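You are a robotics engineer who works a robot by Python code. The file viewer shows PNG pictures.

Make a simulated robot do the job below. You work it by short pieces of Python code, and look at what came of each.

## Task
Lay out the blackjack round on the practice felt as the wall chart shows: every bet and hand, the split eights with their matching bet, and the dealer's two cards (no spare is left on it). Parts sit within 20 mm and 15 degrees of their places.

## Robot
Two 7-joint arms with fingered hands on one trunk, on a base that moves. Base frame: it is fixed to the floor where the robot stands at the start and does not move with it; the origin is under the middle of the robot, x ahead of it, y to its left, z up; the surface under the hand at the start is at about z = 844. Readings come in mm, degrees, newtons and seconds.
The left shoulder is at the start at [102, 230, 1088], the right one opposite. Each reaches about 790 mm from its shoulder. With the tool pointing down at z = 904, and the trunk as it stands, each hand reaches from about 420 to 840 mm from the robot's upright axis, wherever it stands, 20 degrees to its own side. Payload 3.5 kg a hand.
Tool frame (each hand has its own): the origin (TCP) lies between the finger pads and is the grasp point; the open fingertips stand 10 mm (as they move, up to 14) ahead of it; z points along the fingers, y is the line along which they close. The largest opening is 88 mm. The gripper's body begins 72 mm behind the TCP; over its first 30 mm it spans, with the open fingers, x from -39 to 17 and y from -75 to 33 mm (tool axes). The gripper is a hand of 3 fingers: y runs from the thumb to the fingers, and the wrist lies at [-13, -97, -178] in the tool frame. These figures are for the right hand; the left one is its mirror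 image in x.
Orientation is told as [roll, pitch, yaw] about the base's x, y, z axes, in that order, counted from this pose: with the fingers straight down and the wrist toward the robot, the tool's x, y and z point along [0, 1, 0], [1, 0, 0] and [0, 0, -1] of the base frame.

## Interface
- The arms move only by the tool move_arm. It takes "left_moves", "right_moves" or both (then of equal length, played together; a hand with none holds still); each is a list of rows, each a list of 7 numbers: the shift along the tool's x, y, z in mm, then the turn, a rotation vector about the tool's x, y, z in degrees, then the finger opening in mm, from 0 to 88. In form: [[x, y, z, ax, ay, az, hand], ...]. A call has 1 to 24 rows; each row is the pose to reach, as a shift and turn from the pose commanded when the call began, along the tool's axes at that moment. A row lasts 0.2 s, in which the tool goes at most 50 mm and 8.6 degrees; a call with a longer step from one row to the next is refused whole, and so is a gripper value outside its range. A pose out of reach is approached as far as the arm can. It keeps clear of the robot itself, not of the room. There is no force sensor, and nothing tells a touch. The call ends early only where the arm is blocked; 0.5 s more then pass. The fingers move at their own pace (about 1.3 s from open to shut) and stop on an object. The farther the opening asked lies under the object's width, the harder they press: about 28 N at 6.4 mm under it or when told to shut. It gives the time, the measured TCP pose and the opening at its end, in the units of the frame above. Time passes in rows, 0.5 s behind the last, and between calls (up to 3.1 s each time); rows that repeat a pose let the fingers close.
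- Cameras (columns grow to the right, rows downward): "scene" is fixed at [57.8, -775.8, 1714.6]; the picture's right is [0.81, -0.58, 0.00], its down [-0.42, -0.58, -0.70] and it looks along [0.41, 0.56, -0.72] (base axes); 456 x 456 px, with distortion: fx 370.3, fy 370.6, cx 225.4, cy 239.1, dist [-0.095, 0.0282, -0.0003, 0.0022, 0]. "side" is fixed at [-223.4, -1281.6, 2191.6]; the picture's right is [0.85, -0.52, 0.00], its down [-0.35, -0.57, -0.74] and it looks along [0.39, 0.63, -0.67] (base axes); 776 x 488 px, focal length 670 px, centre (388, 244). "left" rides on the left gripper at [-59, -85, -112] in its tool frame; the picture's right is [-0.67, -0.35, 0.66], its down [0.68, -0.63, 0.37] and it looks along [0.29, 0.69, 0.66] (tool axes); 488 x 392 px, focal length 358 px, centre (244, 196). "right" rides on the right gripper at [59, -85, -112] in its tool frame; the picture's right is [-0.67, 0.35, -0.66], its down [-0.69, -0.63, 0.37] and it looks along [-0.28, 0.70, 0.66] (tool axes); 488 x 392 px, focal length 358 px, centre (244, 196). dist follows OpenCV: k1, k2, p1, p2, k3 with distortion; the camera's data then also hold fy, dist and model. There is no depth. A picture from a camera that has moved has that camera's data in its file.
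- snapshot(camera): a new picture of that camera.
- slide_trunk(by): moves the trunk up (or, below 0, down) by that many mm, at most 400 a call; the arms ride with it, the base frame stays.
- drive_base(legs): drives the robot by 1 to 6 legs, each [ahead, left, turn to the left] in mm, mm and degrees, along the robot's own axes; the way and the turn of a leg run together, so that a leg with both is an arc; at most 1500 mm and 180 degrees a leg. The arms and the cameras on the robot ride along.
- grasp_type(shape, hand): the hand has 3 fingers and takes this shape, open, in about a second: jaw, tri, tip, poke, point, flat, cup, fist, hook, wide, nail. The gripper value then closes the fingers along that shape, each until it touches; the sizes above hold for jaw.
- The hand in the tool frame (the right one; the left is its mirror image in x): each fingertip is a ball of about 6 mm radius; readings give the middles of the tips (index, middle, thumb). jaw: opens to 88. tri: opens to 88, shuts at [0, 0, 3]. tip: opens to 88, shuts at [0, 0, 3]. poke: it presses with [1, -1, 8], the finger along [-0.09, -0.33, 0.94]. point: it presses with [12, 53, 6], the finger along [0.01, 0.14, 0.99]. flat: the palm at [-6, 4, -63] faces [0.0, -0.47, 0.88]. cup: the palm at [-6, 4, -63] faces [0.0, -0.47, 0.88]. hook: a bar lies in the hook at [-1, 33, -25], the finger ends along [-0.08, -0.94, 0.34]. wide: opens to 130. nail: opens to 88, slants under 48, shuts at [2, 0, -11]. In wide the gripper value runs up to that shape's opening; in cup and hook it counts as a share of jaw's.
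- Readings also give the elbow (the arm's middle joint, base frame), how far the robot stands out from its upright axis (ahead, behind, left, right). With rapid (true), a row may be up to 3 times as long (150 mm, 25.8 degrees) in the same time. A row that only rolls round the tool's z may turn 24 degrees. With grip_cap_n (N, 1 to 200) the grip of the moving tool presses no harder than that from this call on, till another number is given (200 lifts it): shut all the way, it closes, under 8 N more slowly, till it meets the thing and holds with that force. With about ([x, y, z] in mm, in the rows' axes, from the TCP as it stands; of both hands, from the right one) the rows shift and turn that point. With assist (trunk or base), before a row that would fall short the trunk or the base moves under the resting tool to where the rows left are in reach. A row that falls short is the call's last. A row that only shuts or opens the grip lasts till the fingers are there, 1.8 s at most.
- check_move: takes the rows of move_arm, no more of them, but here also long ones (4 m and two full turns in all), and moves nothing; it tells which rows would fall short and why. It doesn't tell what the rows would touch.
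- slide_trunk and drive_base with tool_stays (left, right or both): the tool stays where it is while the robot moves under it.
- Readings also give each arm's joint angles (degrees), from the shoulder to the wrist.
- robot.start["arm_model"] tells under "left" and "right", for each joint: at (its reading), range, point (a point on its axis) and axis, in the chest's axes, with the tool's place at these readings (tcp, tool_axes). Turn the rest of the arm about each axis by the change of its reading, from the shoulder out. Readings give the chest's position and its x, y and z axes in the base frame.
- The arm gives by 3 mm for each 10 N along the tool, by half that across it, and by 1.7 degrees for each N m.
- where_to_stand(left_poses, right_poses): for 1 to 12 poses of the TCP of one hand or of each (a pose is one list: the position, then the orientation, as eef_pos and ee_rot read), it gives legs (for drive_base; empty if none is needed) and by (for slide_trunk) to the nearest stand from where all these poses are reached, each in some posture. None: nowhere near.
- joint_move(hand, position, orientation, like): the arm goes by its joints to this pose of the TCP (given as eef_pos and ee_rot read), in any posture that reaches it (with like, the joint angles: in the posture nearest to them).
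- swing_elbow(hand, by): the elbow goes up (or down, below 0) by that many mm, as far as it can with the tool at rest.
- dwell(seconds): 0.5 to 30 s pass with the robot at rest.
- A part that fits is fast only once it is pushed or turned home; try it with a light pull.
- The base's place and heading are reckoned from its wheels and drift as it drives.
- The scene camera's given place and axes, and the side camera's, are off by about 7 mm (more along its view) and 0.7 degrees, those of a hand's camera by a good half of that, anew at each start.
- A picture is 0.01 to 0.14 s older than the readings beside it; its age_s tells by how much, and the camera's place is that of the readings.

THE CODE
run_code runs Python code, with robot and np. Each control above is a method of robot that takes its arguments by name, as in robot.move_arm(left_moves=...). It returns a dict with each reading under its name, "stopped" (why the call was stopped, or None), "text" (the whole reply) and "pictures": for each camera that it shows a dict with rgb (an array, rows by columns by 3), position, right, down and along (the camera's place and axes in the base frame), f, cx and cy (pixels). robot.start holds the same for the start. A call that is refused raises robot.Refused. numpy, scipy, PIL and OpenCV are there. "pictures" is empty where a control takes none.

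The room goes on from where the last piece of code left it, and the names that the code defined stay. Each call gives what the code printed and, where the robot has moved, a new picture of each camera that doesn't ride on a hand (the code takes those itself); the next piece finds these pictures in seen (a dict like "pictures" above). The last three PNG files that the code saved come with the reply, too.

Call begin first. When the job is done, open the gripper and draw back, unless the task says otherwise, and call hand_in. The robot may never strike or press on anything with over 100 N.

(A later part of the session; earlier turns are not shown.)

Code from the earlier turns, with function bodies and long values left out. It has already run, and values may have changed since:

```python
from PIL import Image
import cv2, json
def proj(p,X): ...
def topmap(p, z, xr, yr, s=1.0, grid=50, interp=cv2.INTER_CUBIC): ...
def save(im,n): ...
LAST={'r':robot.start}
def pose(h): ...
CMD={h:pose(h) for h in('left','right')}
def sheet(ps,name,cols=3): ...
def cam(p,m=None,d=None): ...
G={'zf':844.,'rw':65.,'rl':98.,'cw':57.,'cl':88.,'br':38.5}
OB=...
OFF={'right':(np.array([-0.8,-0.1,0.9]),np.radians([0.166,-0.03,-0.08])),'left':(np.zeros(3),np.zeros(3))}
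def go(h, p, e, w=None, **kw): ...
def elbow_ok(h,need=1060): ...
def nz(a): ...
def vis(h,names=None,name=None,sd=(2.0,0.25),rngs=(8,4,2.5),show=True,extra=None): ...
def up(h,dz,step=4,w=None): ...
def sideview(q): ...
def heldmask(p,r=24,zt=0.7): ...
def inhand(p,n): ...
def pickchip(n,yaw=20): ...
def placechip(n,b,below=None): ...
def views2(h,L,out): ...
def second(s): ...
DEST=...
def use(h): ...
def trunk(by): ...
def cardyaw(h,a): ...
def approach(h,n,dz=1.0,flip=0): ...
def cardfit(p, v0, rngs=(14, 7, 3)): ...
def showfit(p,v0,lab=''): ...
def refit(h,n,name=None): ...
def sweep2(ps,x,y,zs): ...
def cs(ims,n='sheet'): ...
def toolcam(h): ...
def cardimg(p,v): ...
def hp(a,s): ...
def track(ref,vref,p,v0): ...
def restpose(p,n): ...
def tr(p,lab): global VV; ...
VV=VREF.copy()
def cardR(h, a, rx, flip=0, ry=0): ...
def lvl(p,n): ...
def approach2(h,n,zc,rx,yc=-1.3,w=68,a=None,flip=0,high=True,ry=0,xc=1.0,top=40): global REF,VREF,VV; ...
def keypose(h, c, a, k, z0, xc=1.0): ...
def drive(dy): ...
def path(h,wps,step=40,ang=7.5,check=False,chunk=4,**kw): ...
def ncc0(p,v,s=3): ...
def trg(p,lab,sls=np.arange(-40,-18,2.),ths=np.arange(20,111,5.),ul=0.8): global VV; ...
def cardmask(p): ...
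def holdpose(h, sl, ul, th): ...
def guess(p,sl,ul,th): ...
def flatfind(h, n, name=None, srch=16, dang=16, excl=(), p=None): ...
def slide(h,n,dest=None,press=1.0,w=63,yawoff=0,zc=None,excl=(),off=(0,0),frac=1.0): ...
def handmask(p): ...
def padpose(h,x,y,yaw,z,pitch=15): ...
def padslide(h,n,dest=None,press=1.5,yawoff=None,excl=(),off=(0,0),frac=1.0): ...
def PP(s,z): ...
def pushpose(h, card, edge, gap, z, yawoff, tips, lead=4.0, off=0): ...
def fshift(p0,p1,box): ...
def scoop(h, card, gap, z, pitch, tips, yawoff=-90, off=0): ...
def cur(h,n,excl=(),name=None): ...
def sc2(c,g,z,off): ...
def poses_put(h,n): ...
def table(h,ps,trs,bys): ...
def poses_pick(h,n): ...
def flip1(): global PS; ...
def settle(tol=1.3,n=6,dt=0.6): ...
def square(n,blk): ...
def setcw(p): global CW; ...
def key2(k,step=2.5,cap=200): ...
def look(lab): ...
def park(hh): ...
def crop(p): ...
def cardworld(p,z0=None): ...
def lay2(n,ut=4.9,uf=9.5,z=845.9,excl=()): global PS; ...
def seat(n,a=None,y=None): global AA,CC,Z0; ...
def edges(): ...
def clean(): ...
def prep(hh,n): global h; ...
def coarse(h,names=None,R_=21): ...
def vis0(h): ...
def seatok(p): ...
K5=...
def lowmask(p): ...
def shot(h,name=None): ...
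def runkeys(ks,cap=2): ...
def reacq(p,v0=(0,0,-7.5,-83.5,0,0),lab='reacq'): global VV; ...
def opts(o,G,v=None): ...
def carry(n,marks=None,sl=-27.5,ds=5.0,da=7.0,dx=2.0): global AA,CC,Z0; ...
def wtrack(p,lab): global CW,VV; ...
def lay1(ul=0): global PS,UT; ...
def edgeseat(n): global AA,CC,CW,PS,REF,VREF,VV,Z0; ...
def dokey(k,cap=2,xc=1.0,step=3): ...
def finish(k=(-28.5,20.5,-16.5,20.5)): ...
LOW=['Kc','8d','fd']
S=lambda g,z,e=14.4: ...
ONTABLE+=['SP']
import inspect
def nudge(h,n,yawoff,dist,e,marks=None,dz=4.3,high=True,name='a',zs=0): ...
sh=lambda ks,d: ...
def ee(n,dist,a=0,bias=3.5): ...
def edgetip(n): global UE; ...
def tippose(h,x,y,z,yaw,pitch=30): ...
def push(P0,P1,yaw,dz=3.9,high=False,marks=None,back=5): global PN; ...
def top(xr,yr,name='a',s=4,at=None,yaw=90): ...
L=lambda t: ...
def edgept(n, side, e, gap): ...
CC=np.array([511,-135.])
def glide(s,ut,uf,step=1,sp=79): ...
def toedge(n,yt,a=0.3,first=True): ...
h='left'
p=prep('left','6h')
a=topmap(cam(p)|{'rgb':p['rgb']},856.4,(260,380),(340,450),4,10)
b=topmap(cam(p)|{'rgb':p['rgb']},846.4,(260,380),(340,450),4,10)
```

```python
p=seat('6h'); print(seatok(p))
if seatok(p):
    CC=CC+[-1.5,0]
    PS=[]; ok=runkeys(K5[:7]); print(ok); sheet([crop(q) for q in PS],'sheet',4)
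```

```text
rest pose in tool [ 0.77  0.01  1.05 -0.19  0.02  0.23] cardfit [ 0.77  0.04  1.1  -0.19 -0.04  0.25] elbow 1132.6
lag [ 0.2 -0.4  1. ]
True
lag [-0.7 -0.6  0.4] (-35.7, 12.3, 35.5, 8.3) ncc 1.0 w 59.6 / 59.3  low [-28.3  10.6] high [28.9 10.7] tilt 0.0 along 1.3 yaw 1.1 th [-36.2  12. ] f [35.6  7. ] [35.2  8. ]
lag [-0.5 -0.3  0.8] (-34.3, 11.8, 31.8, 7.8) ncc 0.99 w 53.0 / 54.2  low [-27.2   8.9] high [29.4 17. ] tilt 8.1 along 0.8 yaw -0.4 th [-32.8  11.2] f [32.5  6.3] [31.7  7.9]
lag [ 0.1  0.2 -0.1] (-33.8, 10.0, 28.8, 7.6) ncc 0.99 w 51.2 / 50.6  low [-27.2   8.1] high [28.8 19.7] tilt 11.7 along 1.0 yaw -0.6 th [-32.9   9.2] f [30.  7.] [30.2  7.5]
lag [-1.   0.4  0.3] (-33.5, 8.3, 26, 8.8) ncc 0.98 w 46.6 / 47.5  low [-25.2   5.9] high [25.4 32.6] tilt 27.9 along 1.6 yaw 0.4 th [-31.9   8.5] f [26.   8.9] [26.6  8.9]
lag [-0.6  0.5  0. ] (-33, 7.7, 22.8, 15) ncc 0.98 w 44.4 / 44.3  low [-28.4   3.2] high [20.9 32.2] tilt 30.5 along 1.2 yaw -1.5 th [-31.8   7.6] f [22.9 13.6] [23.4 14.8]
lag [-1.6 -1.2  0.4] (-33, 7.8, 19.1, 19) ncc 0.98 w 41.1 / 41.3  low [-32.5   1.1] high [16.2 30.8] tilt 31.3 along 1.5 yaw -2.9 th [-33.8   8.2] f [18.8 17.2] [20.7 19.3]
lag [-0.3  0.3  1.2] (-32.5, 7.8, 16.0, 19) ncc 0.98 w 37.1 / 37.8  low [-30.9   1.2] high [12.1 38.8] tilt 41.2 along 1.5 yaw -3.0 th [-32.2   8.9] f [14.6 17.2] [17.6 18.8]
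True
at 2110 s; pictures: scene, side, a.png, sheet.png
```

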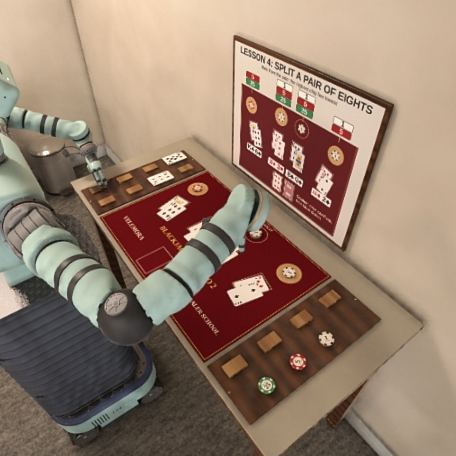

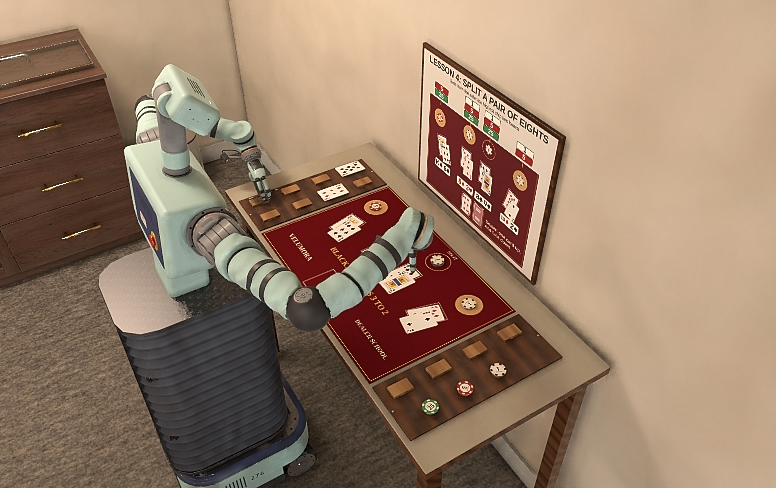

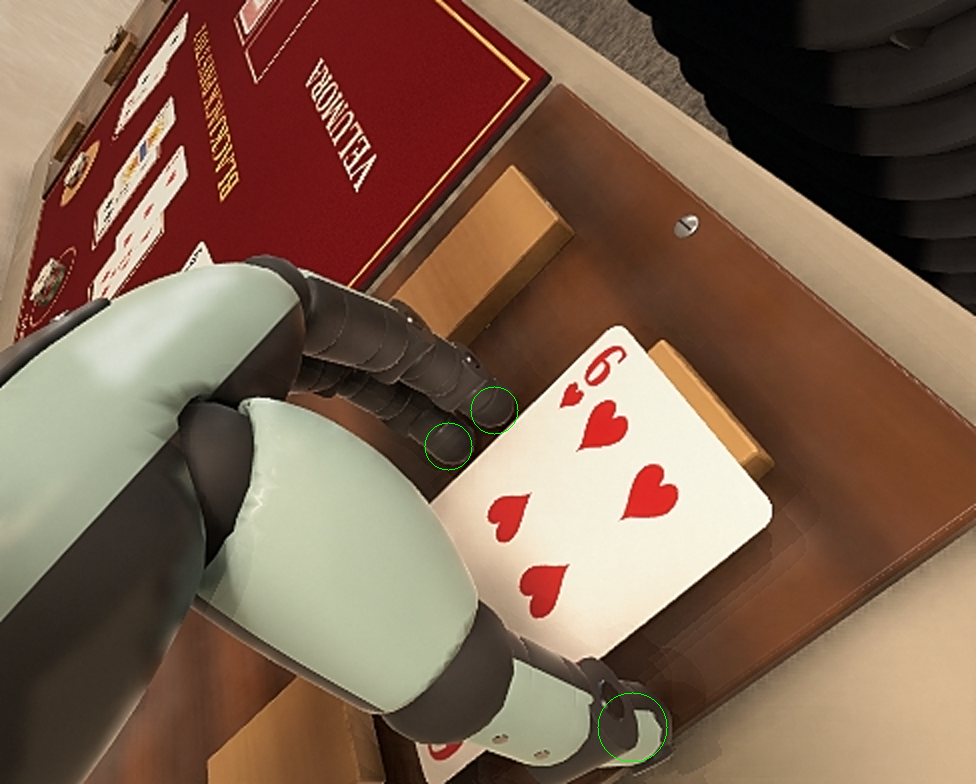

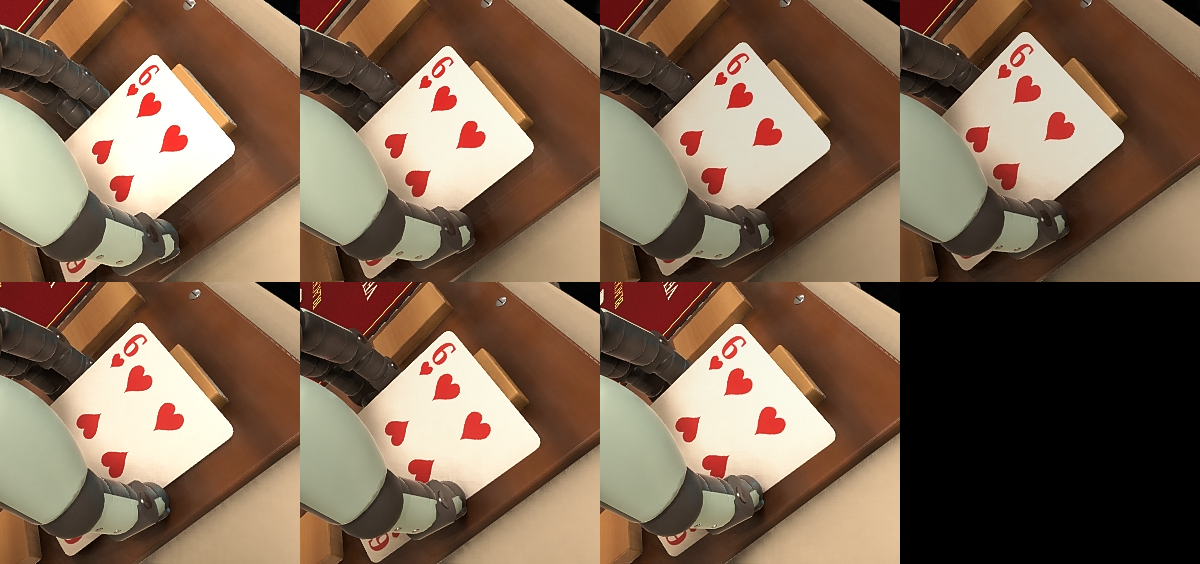

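```python
PS=[]; ok=runkeys(K5[7:]) and finish(); print(ok); sheet([crop(q) for q in PS],'sheet',4)
```

```text
lag [-1.6 -0.1  0.3] (-32.3, 8.5, 12.3, 19.3) ncc 0.97 w 32.5 / 33.9  low [-28.8   1.8] high [ 9.  44.7] tilt 48.5 along 1.1 yaw -4.5 th [-30.7   9.9] f [11.6 17.3] [13.4 19.5]
lag [-0.2 -0.5 -1.2] (-31.5, 10.5, 6, 20.5) ncc 0.97 w 27.0 / 26.8  low [-28.7   3. ] high [ 2.9 50.5] tilt 56.3 along 0.8 yaw -5.7 th [-30.8  12. ] f [ 5.3 18.5] [ 7.6 20.9]
lag [ 0.2  0.3 -1.4] (-31, 13, 1, 21.5) ncc 0.97 w 21.8 / 21.1  low [-29.5   2.6] high [-1.  52.1] tilt 60.0 along 1.1 yaw -6.6 th [-31.2  13.8] f [ 1.7 21.1] [ 3.  21.5]
lag [-0.5 -1.1 -0.8] (-31, 15, -5, 21.5) ncc 0.96 w 14.4 / 14.8  low [-28.    2.3] high [-6. 55.] tilt 67.3 along 1.4 yaw -7.5 th [-29.2  15.8] f [-6.6 20.8] [-3.6 20.8]
lag [ 0.  -0.4  0.4] (-30, 17.5, -11, 21) ncc 0.96 w 6.3 / 7.3  low [-25.    2.7] high [-9.6 57.7] tilt 74.0 along 1.0 yaw -11.2 th [-28.1  18.4] f [-12.4  20.2] [-10.8  20.6]
reacq [  3.3   0.8  -9.4 -84.   -2.8   0.2] 0.98
True
at 2120 s; pictures: scene, side, sheet.png
```

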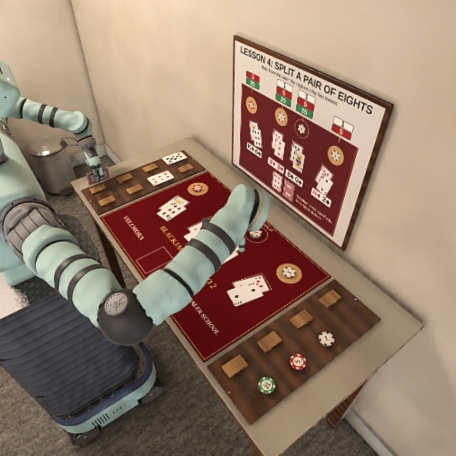

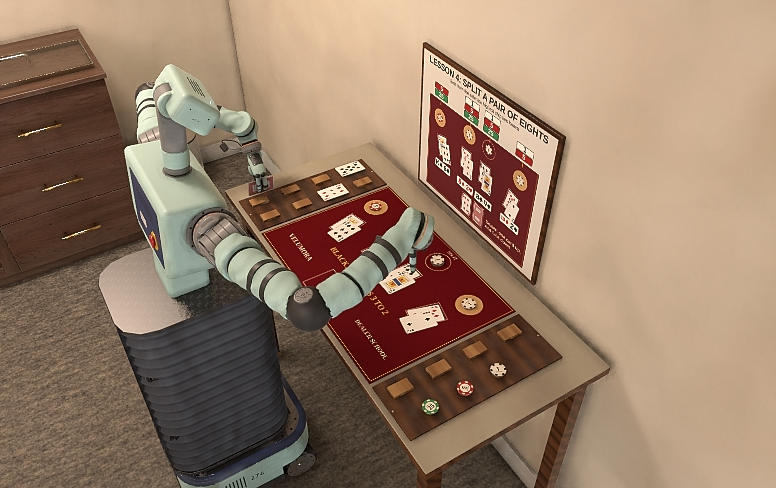

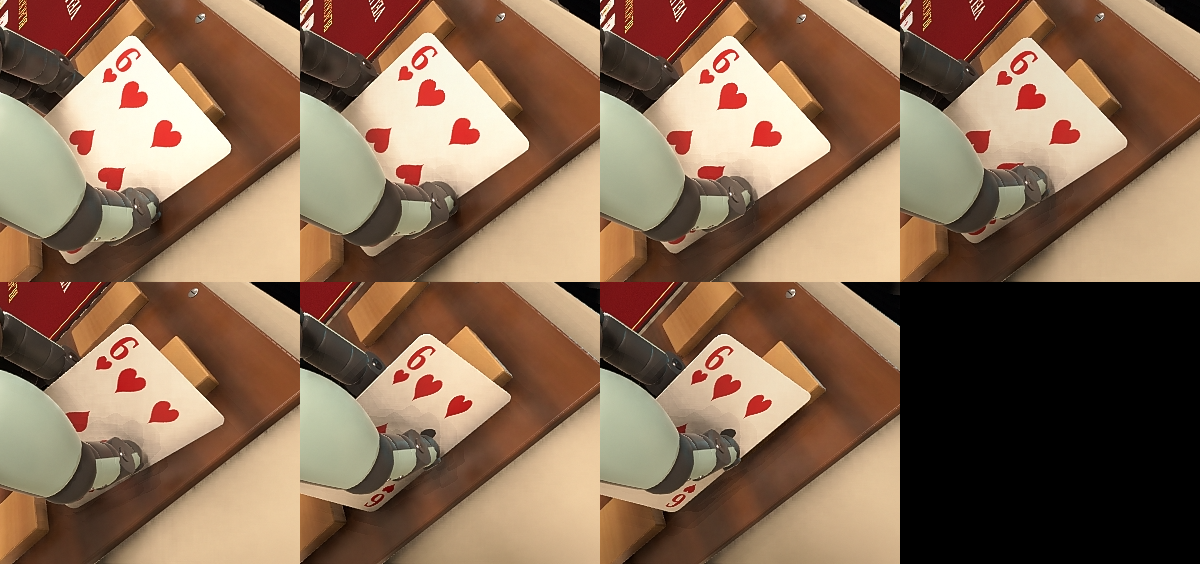

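```python
ONTABLE.remove('6h'); up(h,75,20)
go(h,[390,200,960],CMD[h][1],step=30); print(LAST['r']['left_elbow'])
go(h,[360,40,955],CMD[h][1],step=30); print(LAST['r']['left_elbow'],LAST['r']['left_joint angles'])
p=shot(h); reacq(p,VV)
p=carry('6h',ds=6,da=8,dx=2)
print(LAST['r']['left_joint angles'])
```

```text
[247.1, 563.5, 1106.2]
[319.1, 430.2, 1089.7] [71.1, 31.7, -63.4, 115.8, 89.0, -74.4, 28.8]
reacq [  4.9   3.9  -4.6 -83.3   0.8  -4.3] 0.94
coarse 2242 -1.5 [4.5 4.5 3. ] vis [302.43  -9.48 952.1 ] [  2.02   5.31 -85.37] read [297.5 -14.1 947.6] n 31 med 0.04 sd [0.64 2.   1.83] w 0.0
over v [  4.36   2.2   -7.05 -84.15   1.16  -3.3 ] ncc 0.934 finger edge y,z [  5.1 -35.5] thumb edge [-0.7 21.4] w 0.0 tips [[4.8, 2.9], [4.7, 3.6], [-5.2, 2.3]]
vis [314.52 -21.73 873.33] [  0.88   6.21 -84.79] read [308.7 -22.8 868. ] n 24 med 0.06 sd [0.13 1.98 1.04] w 0.0
low v [  4.94   3.98  -5.   -82.43   0.76  -3.51] ncc 0.934 finger edge y,z [  7.7 -33.3] thumb edge [ 0.2 23.3] w 0.0 tips [[4.8, 2.9], [4.7, 3.6], [-5.0, 1.7]]
  low [-27.    4.7] high [-13.4  60.2] tilt 76.2 along 0.2 yaw 8.1 th [-30.1  26.7] f [-20.7  24.4] [-20.2  23.9]
[316.2, 345.5, 1053.0]
[70.4, 14.6, -74.8, 103.1, 76.1, -74.6, 36.8]
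at 2131 s; pictures: scene, side, a.png
```

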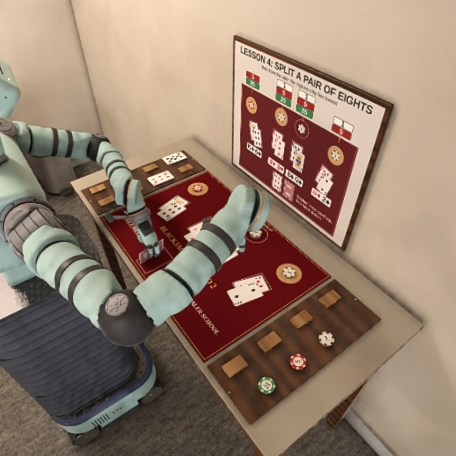

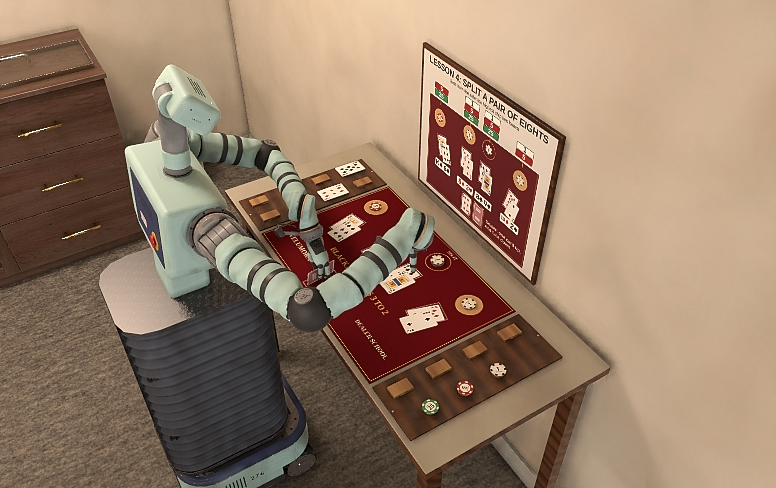

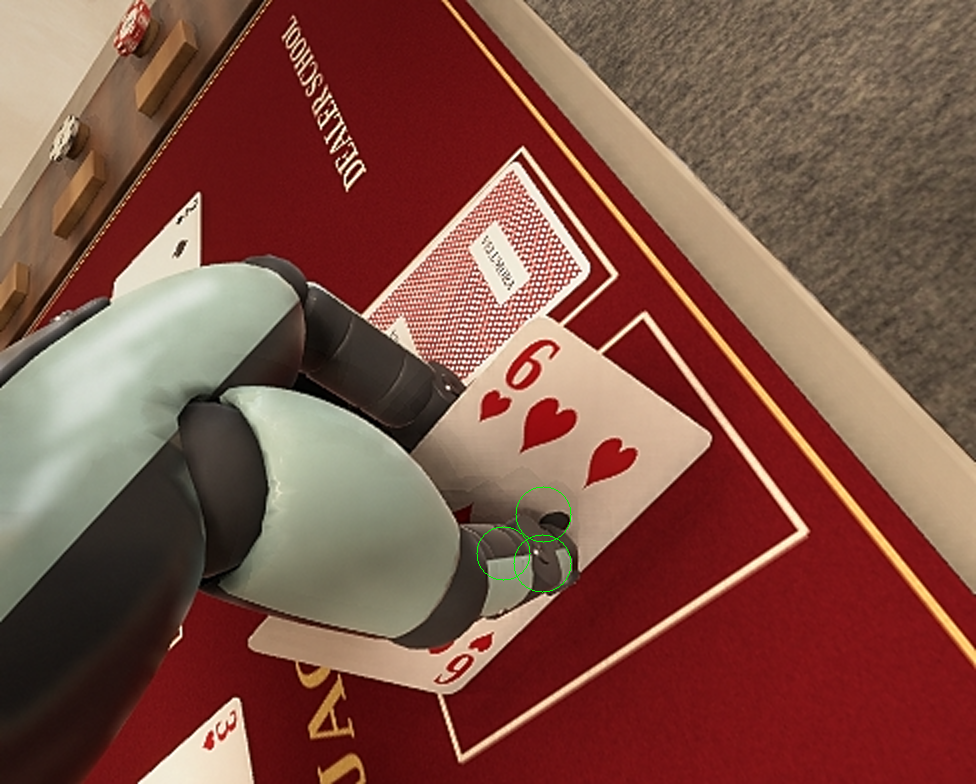

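```python
print(OFF[h])
OFF[h]=(np.array([7.,-8,0.5]),OFF[h][1].copy())
p=vis(h,['DU','GN','GR','3h','2s'],extra=cardmask,rngs=(10,6,3,2.5),sd=(3,.3)); print(OFF[h]); tr(p,'low'); cardworld(p)
im=cv2.resize(p['rgb'],None,fx=2,fy=2,interpolation=cv2.INTER_CUBIC)
for k in['DU','GN','GR','3h','2s','fd']:
    for u in proj(cam(p),opts(OB[k],G)[0]):
        if np.abs(u).max()<2000: cv2.circle(im,tuple(((u+.5)*2).astype(int).tolist()),2,(0,255,0),-1)
save(im,'a')
```

```text
(array([6.42435319, 0.77922229, 4.72516103]), array([ 0.00790323,  0.00318857, -0.02734601]))
vis [314.62 -28.81 873.1 ] [  0.81   6.33 -84.8 ] read [308.7 -22.8 868. ] n 28 med 0.09 sd [0.15 0.3  1.16] w 0.0
(array([ 6.52475185, -6.30305465,  4.49448488]), array([ 0.00988979,  0.00472516, -0.02734812]))
low v [  4.93   3.93  -5.03 -82.45   0.79  -3.55] ncc 0.932 finger edge y,z [  7.6 -33.4] thumb edge [ 0.2 23.3] w 0.0 tips [[4.8, 2.9], [4.7, 3.6], [-5.0, 1.7]]
  low [-20.    4.5] high [-6.3 60. ] tilt 76.1 along -0.7 yaw 8.2 th [-23.   26.5] f [-13.7  24.1] [-13.2  23.6]
at 2131 s; pictures: a.png
```

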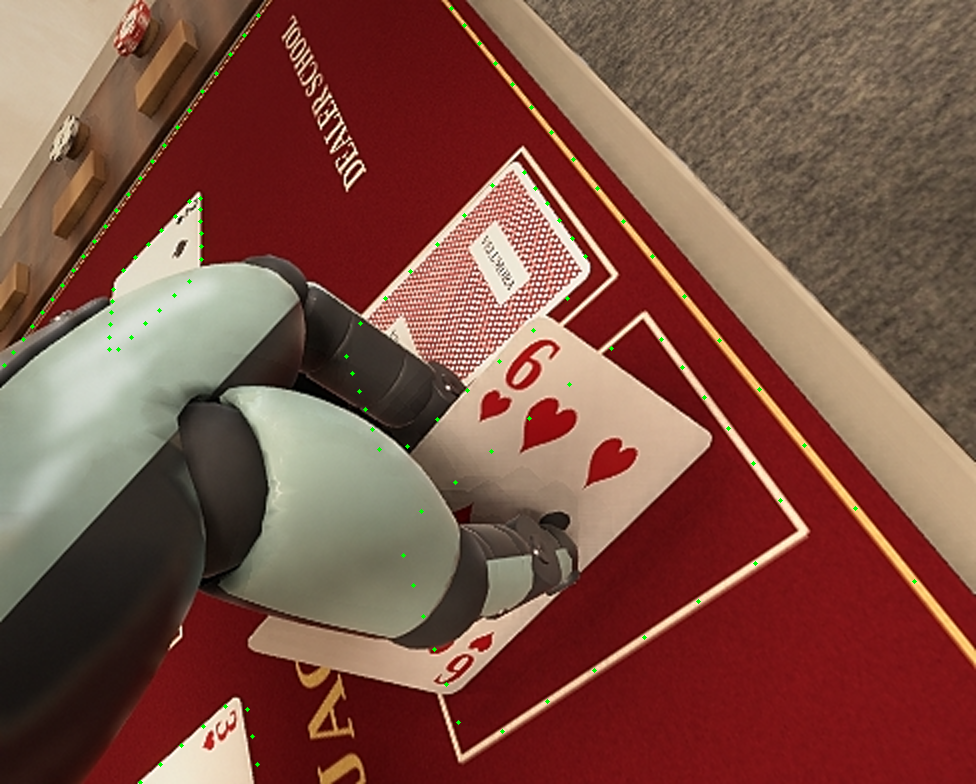

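```python
go(h,*holdpose(h,-27.5,5,78),step=3)
p=vis(h,['DU','GN','GR','2s'],extra=cardmask,rngs=(5,3,2.5),sd=(2,.25)); reacq(p,(3.3,.8,-9,-84,0,-2)); cardworld(p)
lay1(ul=1.0,du=5.9)
```

```text
vis [314.24 -21.03 874.  ] [  1.29   4.7  -84.75] read [308.2 -15.4 868.7] n 28 med 0.06 sd [0.14 0.33 1.02] w 0.0
reacq [  5.    4.1  -4.8 -82.3   0.7  -3.5] 0.95
  low [-27.    5.2] high [-14.8  61. ] tilt 77.6 along 0.1 yaw 8.1 th [-30.8  27.2] f [-21.4  25.1] [-20.8  24.7]
loose ncc 0.94 w 3.3 / 4  low [-34.5   1.9] high [-4.1 50.4] tilt 57.8 along -0.2 yaw 3.7 th [-32.5  22.9] f [-17.3  19.3] [-17.8  20.8]
(-32, 15, -12.8, 15.5) ncc 0.93 w 7.6 / 7.2  low [-28.6   2.8] high [-2.5 53.7] tilt 62.7 along -0.2 yaw 1.7 th [-31.3  16.3] f [-11.8  14. ] [-12.7  15.6]
(-32.5, 11, -11, 13) ncc 0.92 w 7.6 / 7.2  low [-25.3   2.2] high [-4.5 55.5] tilt 68.6 along -0.1 yaw 0.6 th [-30.7  12.5] f [-11.1  11.5] [-12.1  13. ]
UT 8.434473581598775
-7 ncc 0.92 w 12.3 / 13.6  low [-25.    0.1] high [-2.9 52.8] tilt 67.2 along -0.3 yaw -0.9 th [-30.9   9.6] f [-6.4 11.3] [-7.4 12.1]
-1 ncc 0.92 w 19.8 / 19.5  low [-27.    0.5] high [ 3.3 48.8] tilt 57.8 along -0.6 yaw -1.7 th [-33.1   8.6] f [-0.8 11.9] [-0.2 11.8]
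5 ncc 0.92 w 26.0 / 25.2  low [-28.8   0.8] high [ 9.6 42.9] tilt 47.4 along -1.4 yaw -2.7 th [-33.4   8.5] f [ 6.5 11.6] [ 5.9 11.9]
11 ncc 0.93 w 34.6 / 31.2  low [-32.3   0.3] high [13.1 34. ] tilt 36.1 along -1.2 yaw -4.9 th [-36.1   8.3] f [10.7 11.3] [11.2 12.4]
lag [-0.3 -1.5  2.7] elbow [294.5, 374.1, 1012.3]
at 2139 s; pictures: scene, side, sheet.png
```

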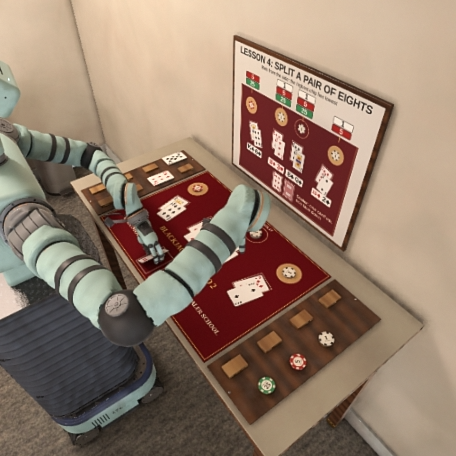

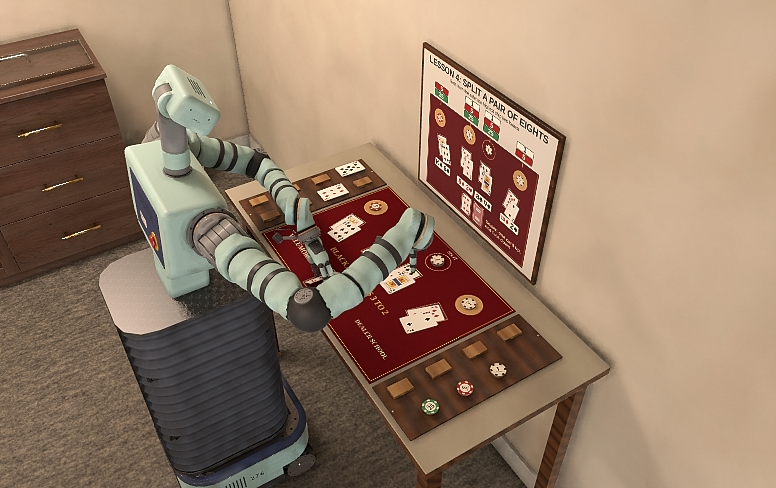

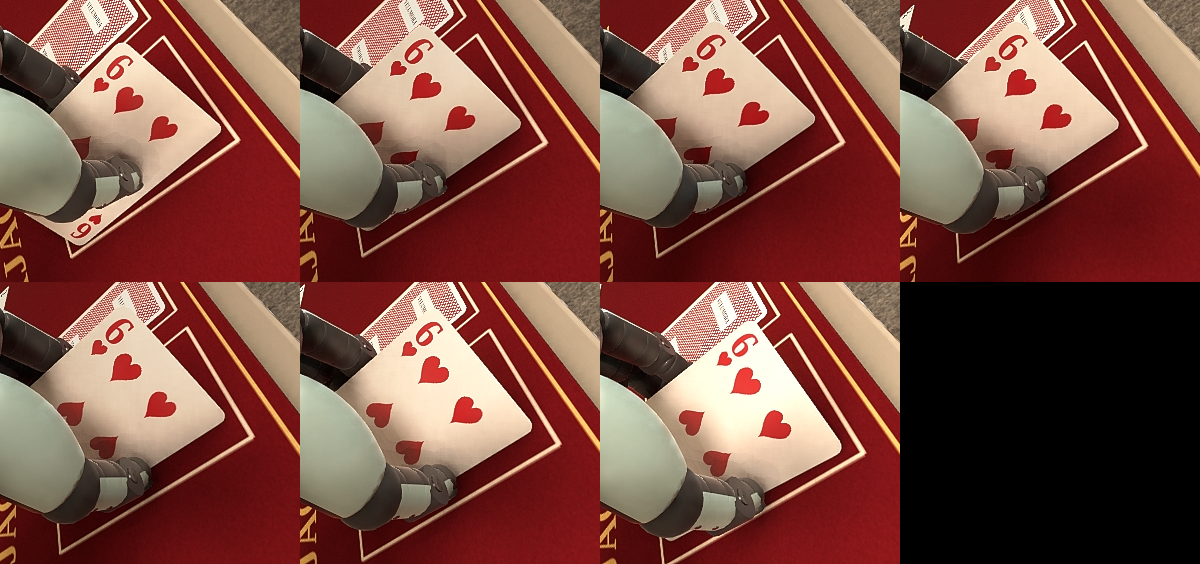

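```python
lay2('6h',ut=9.4,uf=12.8,z=845.9,excl=('DU',)); print(LAST['r']['left_elbow'])
```

```text
17 ncc 0.91 w 37.6 / 37.1  low [-31.9   1.9] high [17.8 28.6] tilt 27.8 along -1.8 yaw -3.9 th [-33.9   9.4] f [17.4 10.7] [16.7 12.8]
23 ncc 0.93 w 42.5 / 43.1  low [-31.7   1.7] high [21.2 20.9] tilt 19.5 along -1.4 yaw -3.0 th [-34.1   9.1] f [22.8 10.9] [23.1 12.1]
29 ncc 0.95 w 48.7 / 49.1  low [-32.    1.7] high [22.6 15.3] tilt 13.8 along -1.5 yaw -2.6 th [-33.7   9.7] f [29.  11.3] [29.2 12.4]
35 ncc 0.96 w 58.9 / 55.1  low [-32.9   1.5] high [23.3  1.4] tilt -0.1 along -1.8 yaw -2.4 th [-31.9   8.5] f [35.7 11.5] [35.  12.5]
40 ncc 0.96 w 60.6 / 60.1  low [-32.7   2.2] high [23.5  2.3] tilt 0.1 along -1.9 yaw -2.3 th [-32.9   9.5] f [38.8 12.4] [40.2 12.7]
tracker [319.9 -41.5  -2.3 845.9]
6h at [319.  -39.7  -2.7 845.9] error [-1.4  0.1 -2.9] pts 16 med 0.31
[321.2, 343.9, 1058.8]
at 2146 s; pictures: scene, side, a.png, sheet.png
```

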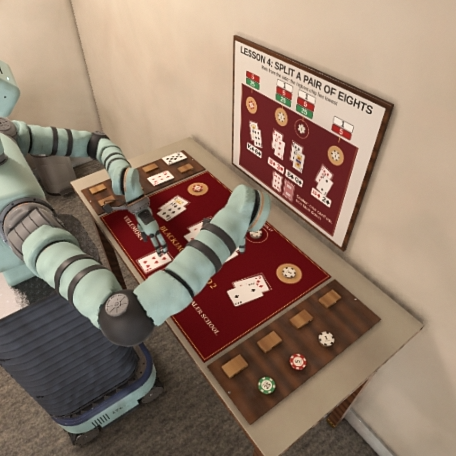

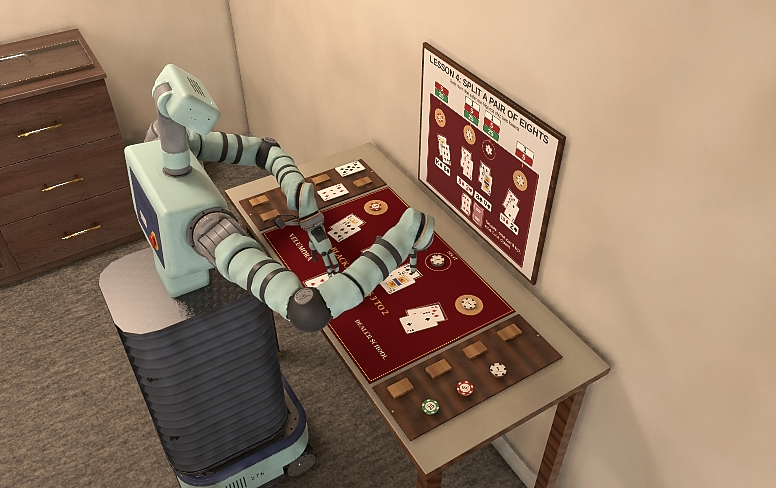

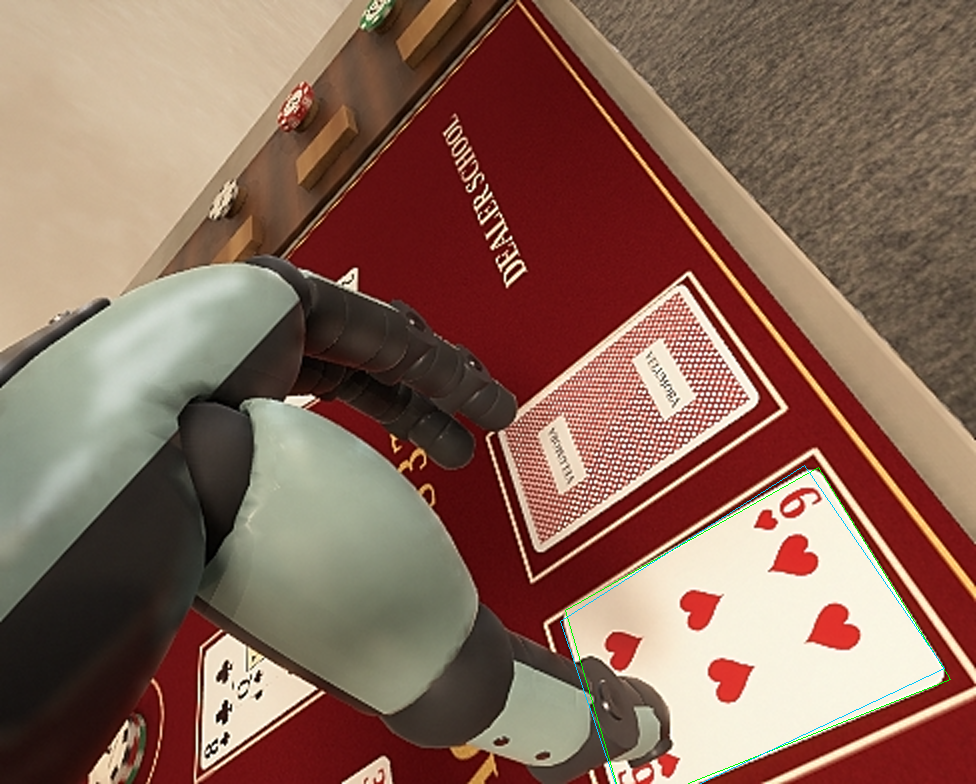

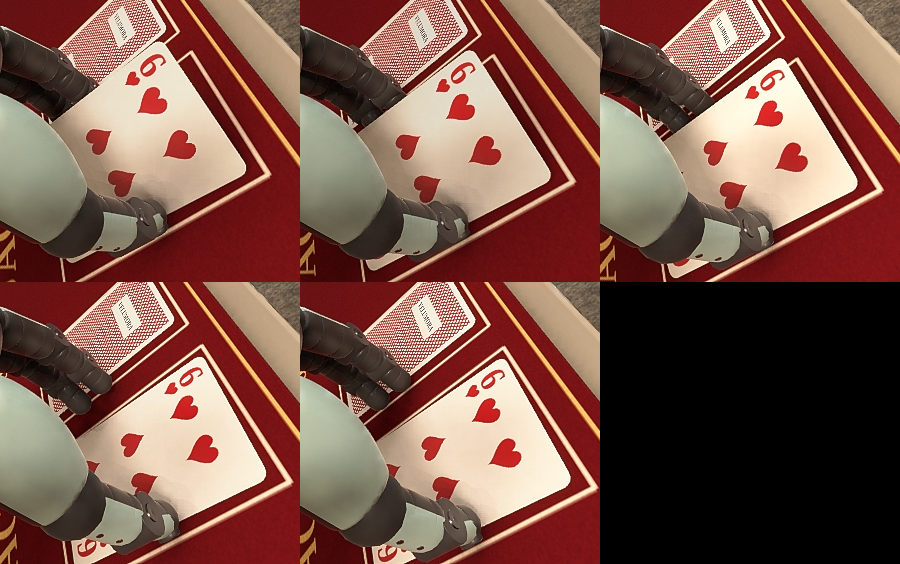

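```python
OB['6h']['v'][3]=845.9
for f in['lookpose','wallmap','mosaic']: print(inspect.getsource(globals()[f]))
up(h,60,25); OFF[h]=(np.array([10.,-8,2]),OFF[h][1].copy())
FM=['B1','B2','B3','BS','GN','GL','GR','6c','3h','Qs','2s','6h','6d','8s']
ONTABLE[:]=FM; VIEW=[]
for x,y in((420,0),(590,30),(600,210)):
    go(h,[x,y,985],[0,30,-85],30,step=35,grip_cap_n=200); elbow_ok(h,1090); p=vis0(h); VIEW.append(p)
sheet([cv2.resize(q['rgb'],None,fx=1.5,fy=1.5,interpolation=cv2.INTER_CUBIC) for q in VIEW],'sheet',2)
```

```text
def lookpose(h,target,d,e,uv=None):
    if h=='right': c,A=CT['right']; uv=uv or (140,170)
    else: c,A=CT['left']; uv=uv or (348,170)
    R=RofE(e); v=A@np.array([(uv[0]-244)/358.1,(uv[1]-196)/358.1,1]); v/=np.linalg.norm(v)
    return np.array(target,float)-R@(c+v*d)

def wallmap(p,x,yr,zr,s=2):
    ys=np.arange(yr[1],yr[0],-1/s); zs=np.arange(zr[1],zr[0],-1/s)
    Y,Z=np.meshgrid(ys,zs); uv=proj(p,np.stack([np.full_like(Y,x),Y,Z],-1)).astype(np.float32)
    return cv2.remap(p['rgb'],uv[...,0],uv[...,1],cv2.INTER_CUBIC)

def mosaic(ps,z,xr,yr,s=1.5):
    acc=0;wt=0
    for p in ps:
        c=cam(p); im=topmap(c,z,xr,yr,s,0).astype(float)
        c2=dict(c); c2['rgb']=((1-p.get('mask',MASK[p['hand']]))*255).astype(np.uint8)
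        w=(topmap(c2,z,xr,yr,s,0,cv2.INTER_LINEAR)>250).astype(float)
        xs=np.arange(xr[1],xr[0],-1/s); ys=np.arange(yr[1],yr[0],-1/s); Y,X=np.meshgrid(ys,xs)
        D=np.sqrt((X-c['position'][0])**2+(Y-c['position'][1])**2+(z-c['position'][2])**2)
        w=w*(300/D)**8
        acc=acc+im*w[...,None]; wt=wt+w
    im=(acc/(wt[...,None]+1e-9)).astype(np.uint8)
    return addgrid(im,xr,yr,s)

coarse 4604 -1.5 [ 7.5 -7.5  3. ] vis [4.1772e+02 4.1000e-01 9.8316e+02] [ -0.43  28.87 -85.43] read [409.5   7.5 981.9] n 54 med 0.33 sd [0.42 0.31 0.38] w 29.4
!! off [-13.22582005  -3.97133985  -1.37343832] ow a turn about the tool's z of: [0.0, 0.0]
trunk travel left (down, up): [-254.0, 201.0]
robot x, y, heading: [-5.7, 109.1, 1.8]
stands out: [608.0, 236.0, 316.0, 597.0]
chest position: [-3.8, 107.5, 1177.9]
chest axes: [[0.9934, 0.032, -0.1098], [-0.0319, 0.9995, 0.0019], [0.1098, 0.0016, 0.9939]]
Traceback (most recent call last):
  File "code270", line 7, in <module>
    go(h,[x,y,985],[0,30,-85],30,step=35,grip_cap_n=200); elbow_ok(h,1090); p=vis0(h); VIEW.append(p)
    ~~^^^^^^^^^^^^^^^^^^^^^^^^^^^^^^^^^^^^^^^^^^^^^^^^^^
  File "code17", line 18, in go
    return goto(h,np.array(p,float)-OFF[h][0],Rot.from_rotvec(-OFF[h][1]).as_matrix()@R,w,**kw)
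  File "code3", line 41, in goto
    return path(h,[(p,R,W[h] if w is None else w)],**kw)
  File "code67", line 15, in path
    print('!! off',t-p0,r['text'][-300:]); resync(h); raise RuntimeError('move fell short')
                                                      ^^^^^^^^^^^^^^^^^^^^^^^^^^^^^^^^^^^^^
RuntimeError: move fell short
at 2150 s; pictures: scene, side
```

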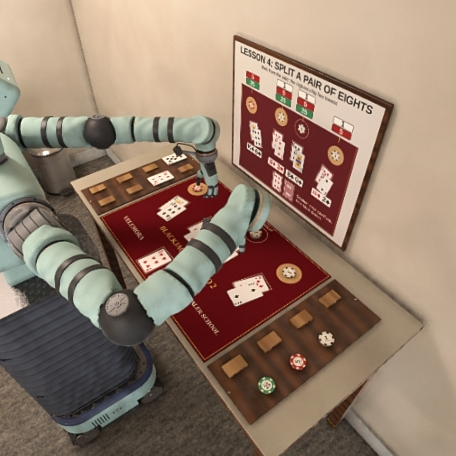

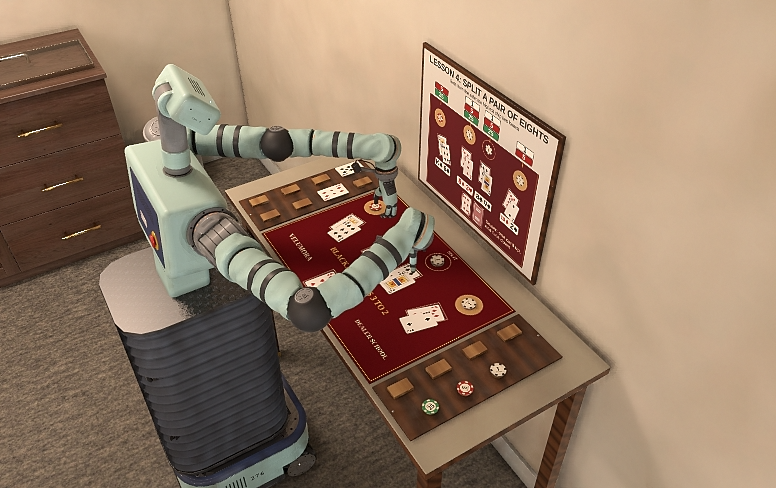

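```python
OFF[h]=(np.array([8.,-14,1]),np.array([0,0,-.027]))
p=vis0(h); VIEW.append(p)
for x,y in((570,200),(600,340)):
    go(h,[x,y,985],[0,30,-85],step=35); elbow_ok(h,1090); p=vis0(h); VIEW.append(p)
sheet([cv2.resize(q['rgb'],None,fx=1.6,fy=1.6,interpolation=cv2.INTER_CUBIC) for q in VIEW],'sheet',2)
```

```text
coarse 2458 -1.5 [  7.5 -12.    0.5] vis [543.6   14.91 983.89] [-1.000e-02  2.991e+01 -8.502e+01] read [534.6  27.7 983.1] n 43 med 0.11 sd [0.56 0.35 0.42] w 29.4
coarse 4267 -1.5 [ 12.  -12.    0.5] vis [571.02 201.07 984.85] [  0.11  29.97 -84.49] read [557.8 214.  985.8] n 65 med 0.28 sd [0.54 0.34 0.38] w 29.5
coarse 5904 -1.5 [ 16.5 -13.5   0.5] vis [603.9  339.38 984.76] [ 6.000e-02  2.993e+01 -8.506e+01] read [587.7 353.5 985. ] n 74 med 0.13 sd [0.45 0.25 0.28] w 29.5
at 2156 s; pictures: scene, side, sheet.png
```

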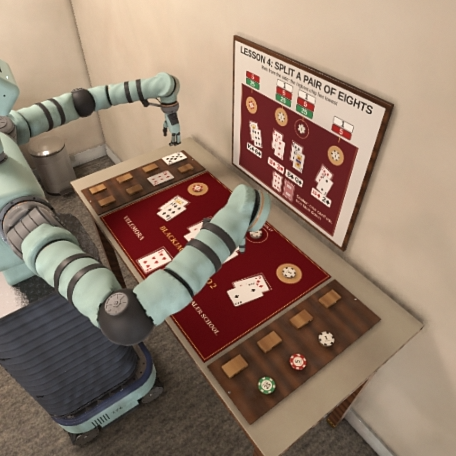

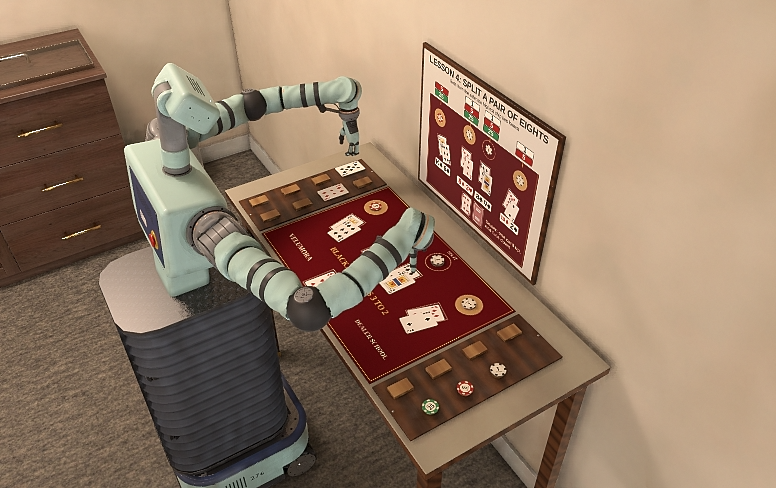

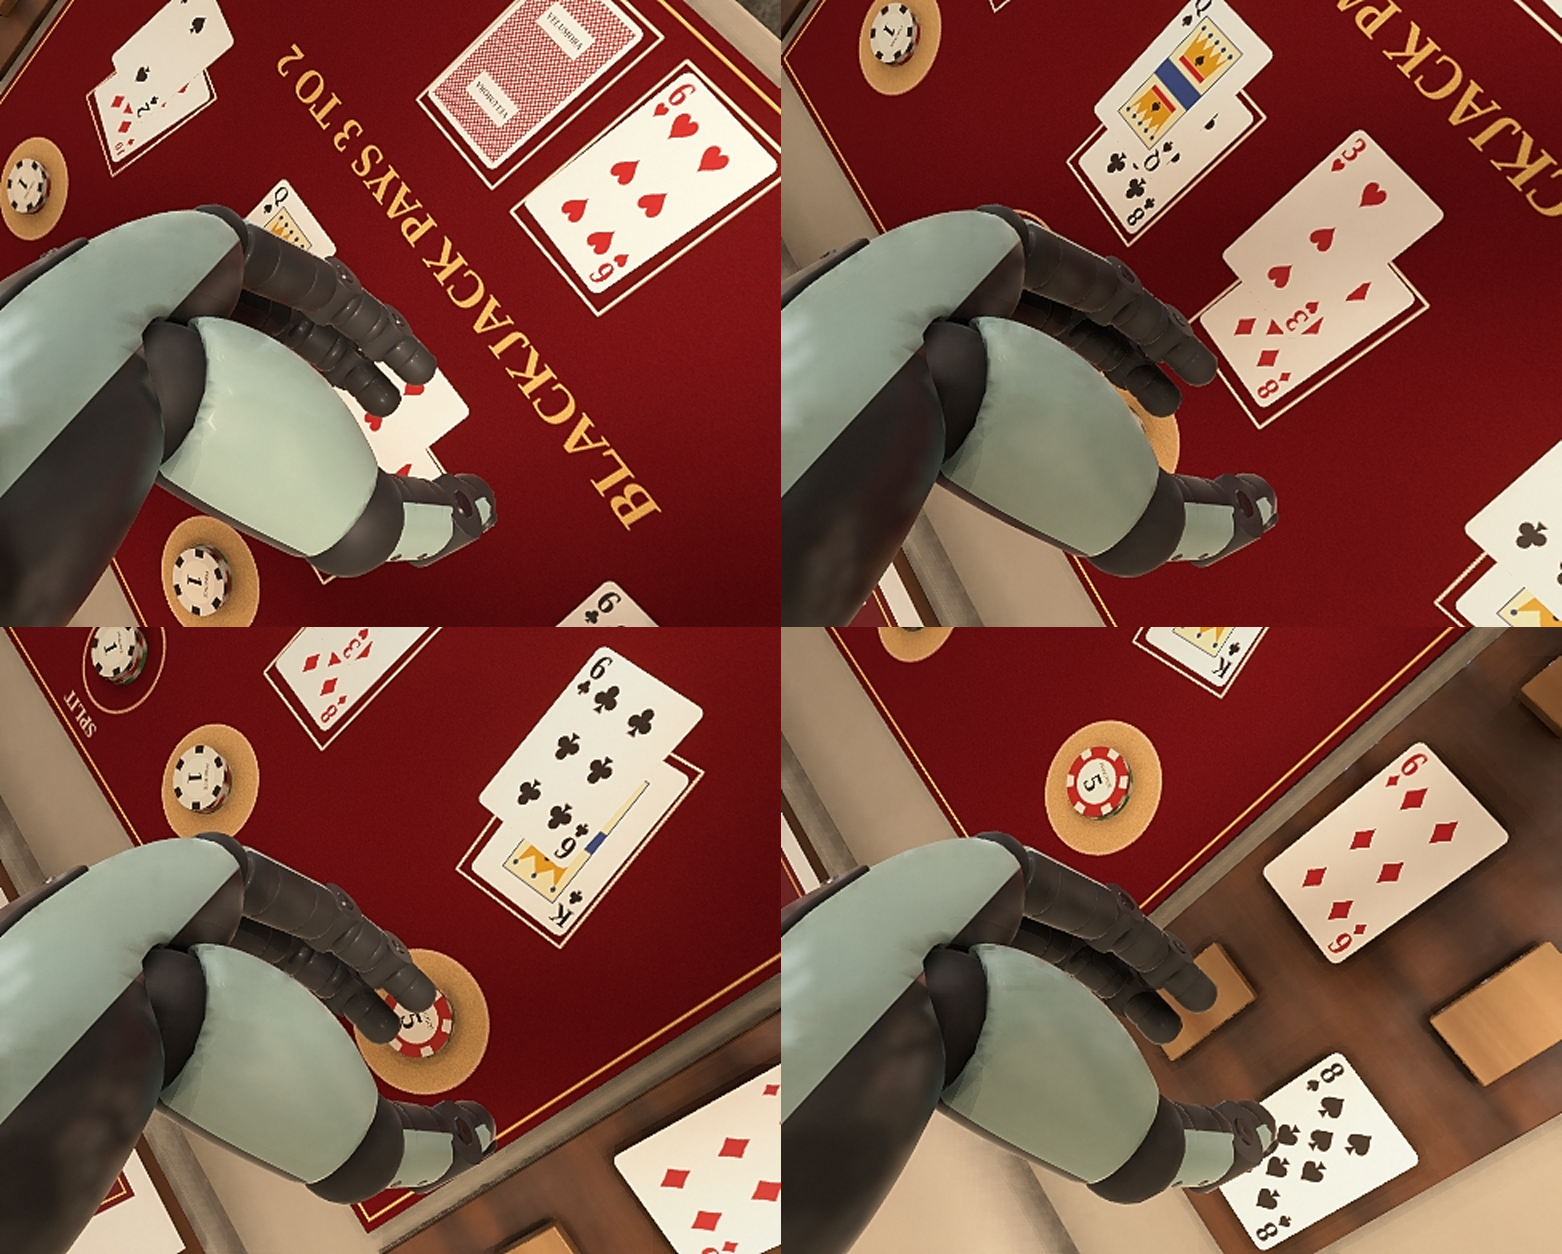

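```python
import glob,os
print(os.getcwd(),[(f,Image.open(f).size) for f in sorted(glob.glob('*.png'),key=os.path.getmtime)])
for n in['Kc','6c','8d','3h','8c','Qs','10d','2s','6h','fd']:
    print(n,np.round(OB[n]['v'][:3],1),np.round(OB[n]['v'][:3]-DEST[n],1))
```

```text
/workdir/runs/start0 [('chart.png', (1000, 1250)), ('m_scene.png', (1400, 650)), ('m_side.png', (1400, 650)), ('m_right.png', (1200, 975)), ('left.png', (976, 784)), ('right.png', (976, 784)), ('wall.png', (1280, 1040)), ('mos.png', (1440, 832)), ('lv.png', (1200, 800)), ('r1.png', (976, 784)), ('r2.png', (976, 784)), ('mos2.png', (480, 1000)), ('wall2.png', (1600, 1000)), ('wall1.png', (1100, 1000)), ('l1.png', (976, 784)), ('c.png', (976, 784)), ('b.png', (720, 720)), ('a.png', (976, 784)), ('sheet.png', (1562, 1254))]
Kc [499.1 146.9  13.8] [-0.2  1.4 -0.4]
6c [477.1 125.3  10.4] [ 1.1  4.9 -3.8]
8d [ 5.21e+02 -1.30e+01 -1.00e-01] [-3.7 -1.9 -0.3]
3h [492.2 -33.    1.9] [-3.9 -3.1  1.8]
8c [ 5.246e+02 -1.302e+02  2.000e-01] [-0.4  0.7  0. ]
Qs [ 499.3 -147.3    1. ] [2.9 2.3 0.8]
10d [ 499.  -294.   -16.8] [-1.7  0.  -3. ]
2s [ 469.3 -303.7  -11. ] [0.9 1.5 2.8]
6h [319.  -39.7  -2.7] [-1.4  0.1 -2.9]
fd [ 320.  -122.9    0.4] [-0.9 -3.3  0.1]
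at 2156 s; pictures: none, as the robot has not moved
```

View /workdir/runs/start0/wall2.png

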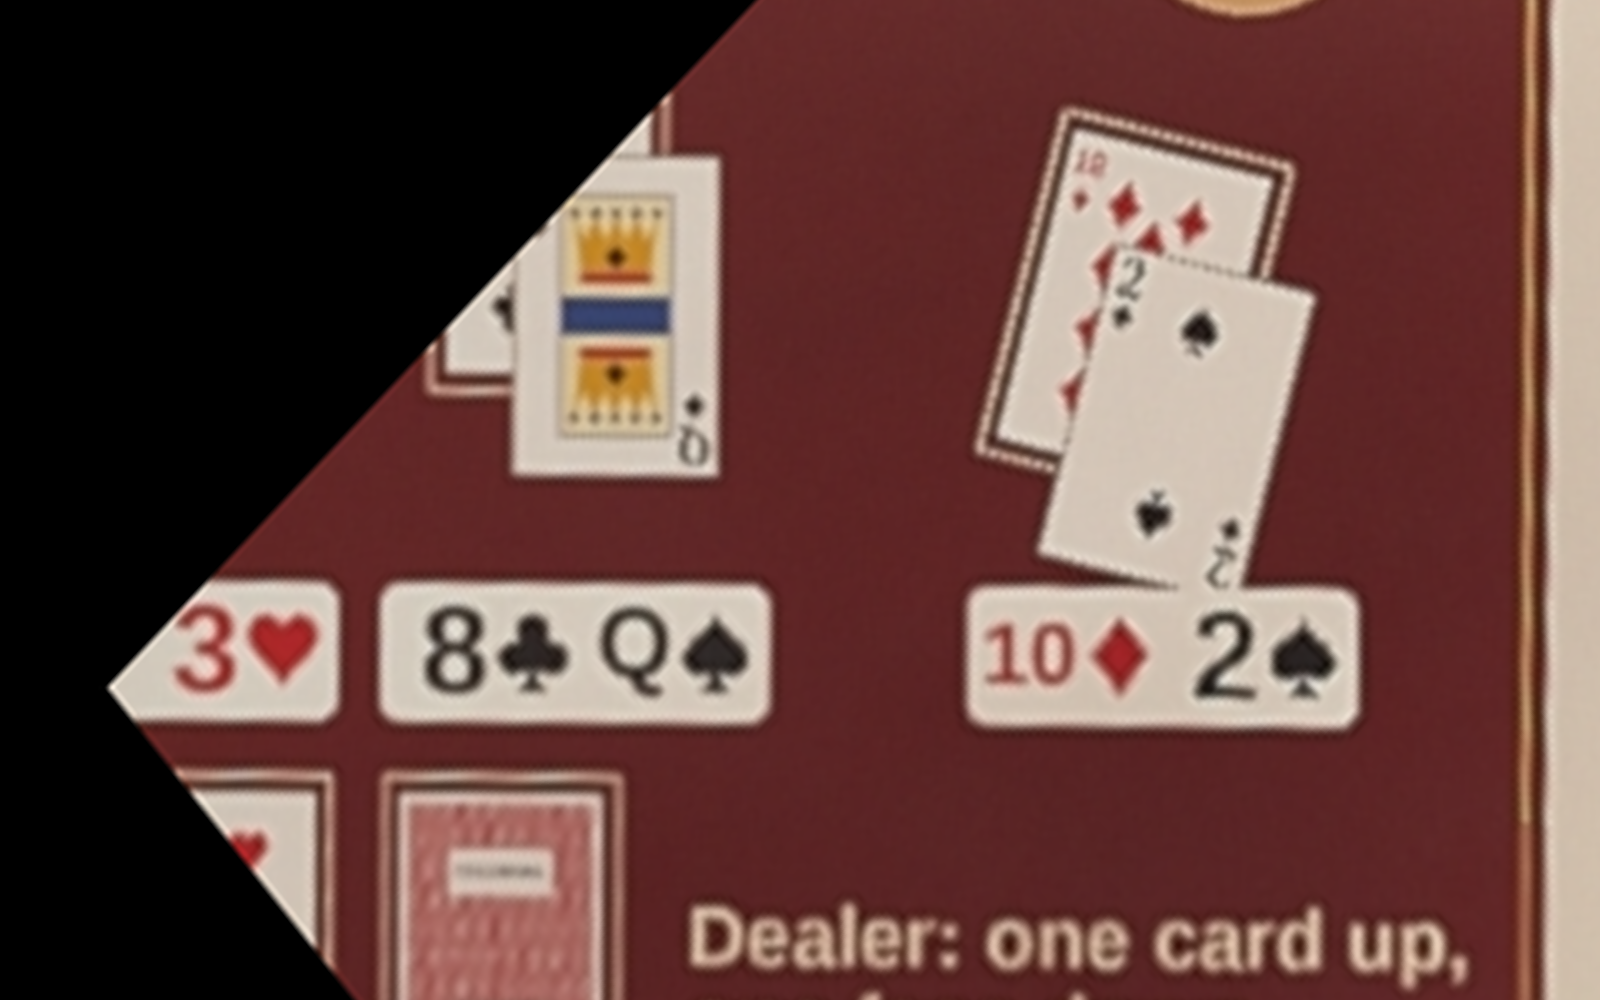

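```python
save(np.array(Image.open('wall.png')),'a'); save(np.array(Image.open('wall2.png')),'b'); save(np.array(Image.open('wall1.png')),'c')
```

```text
at 2156 s; pictures: a.png, b.png, c.png
```

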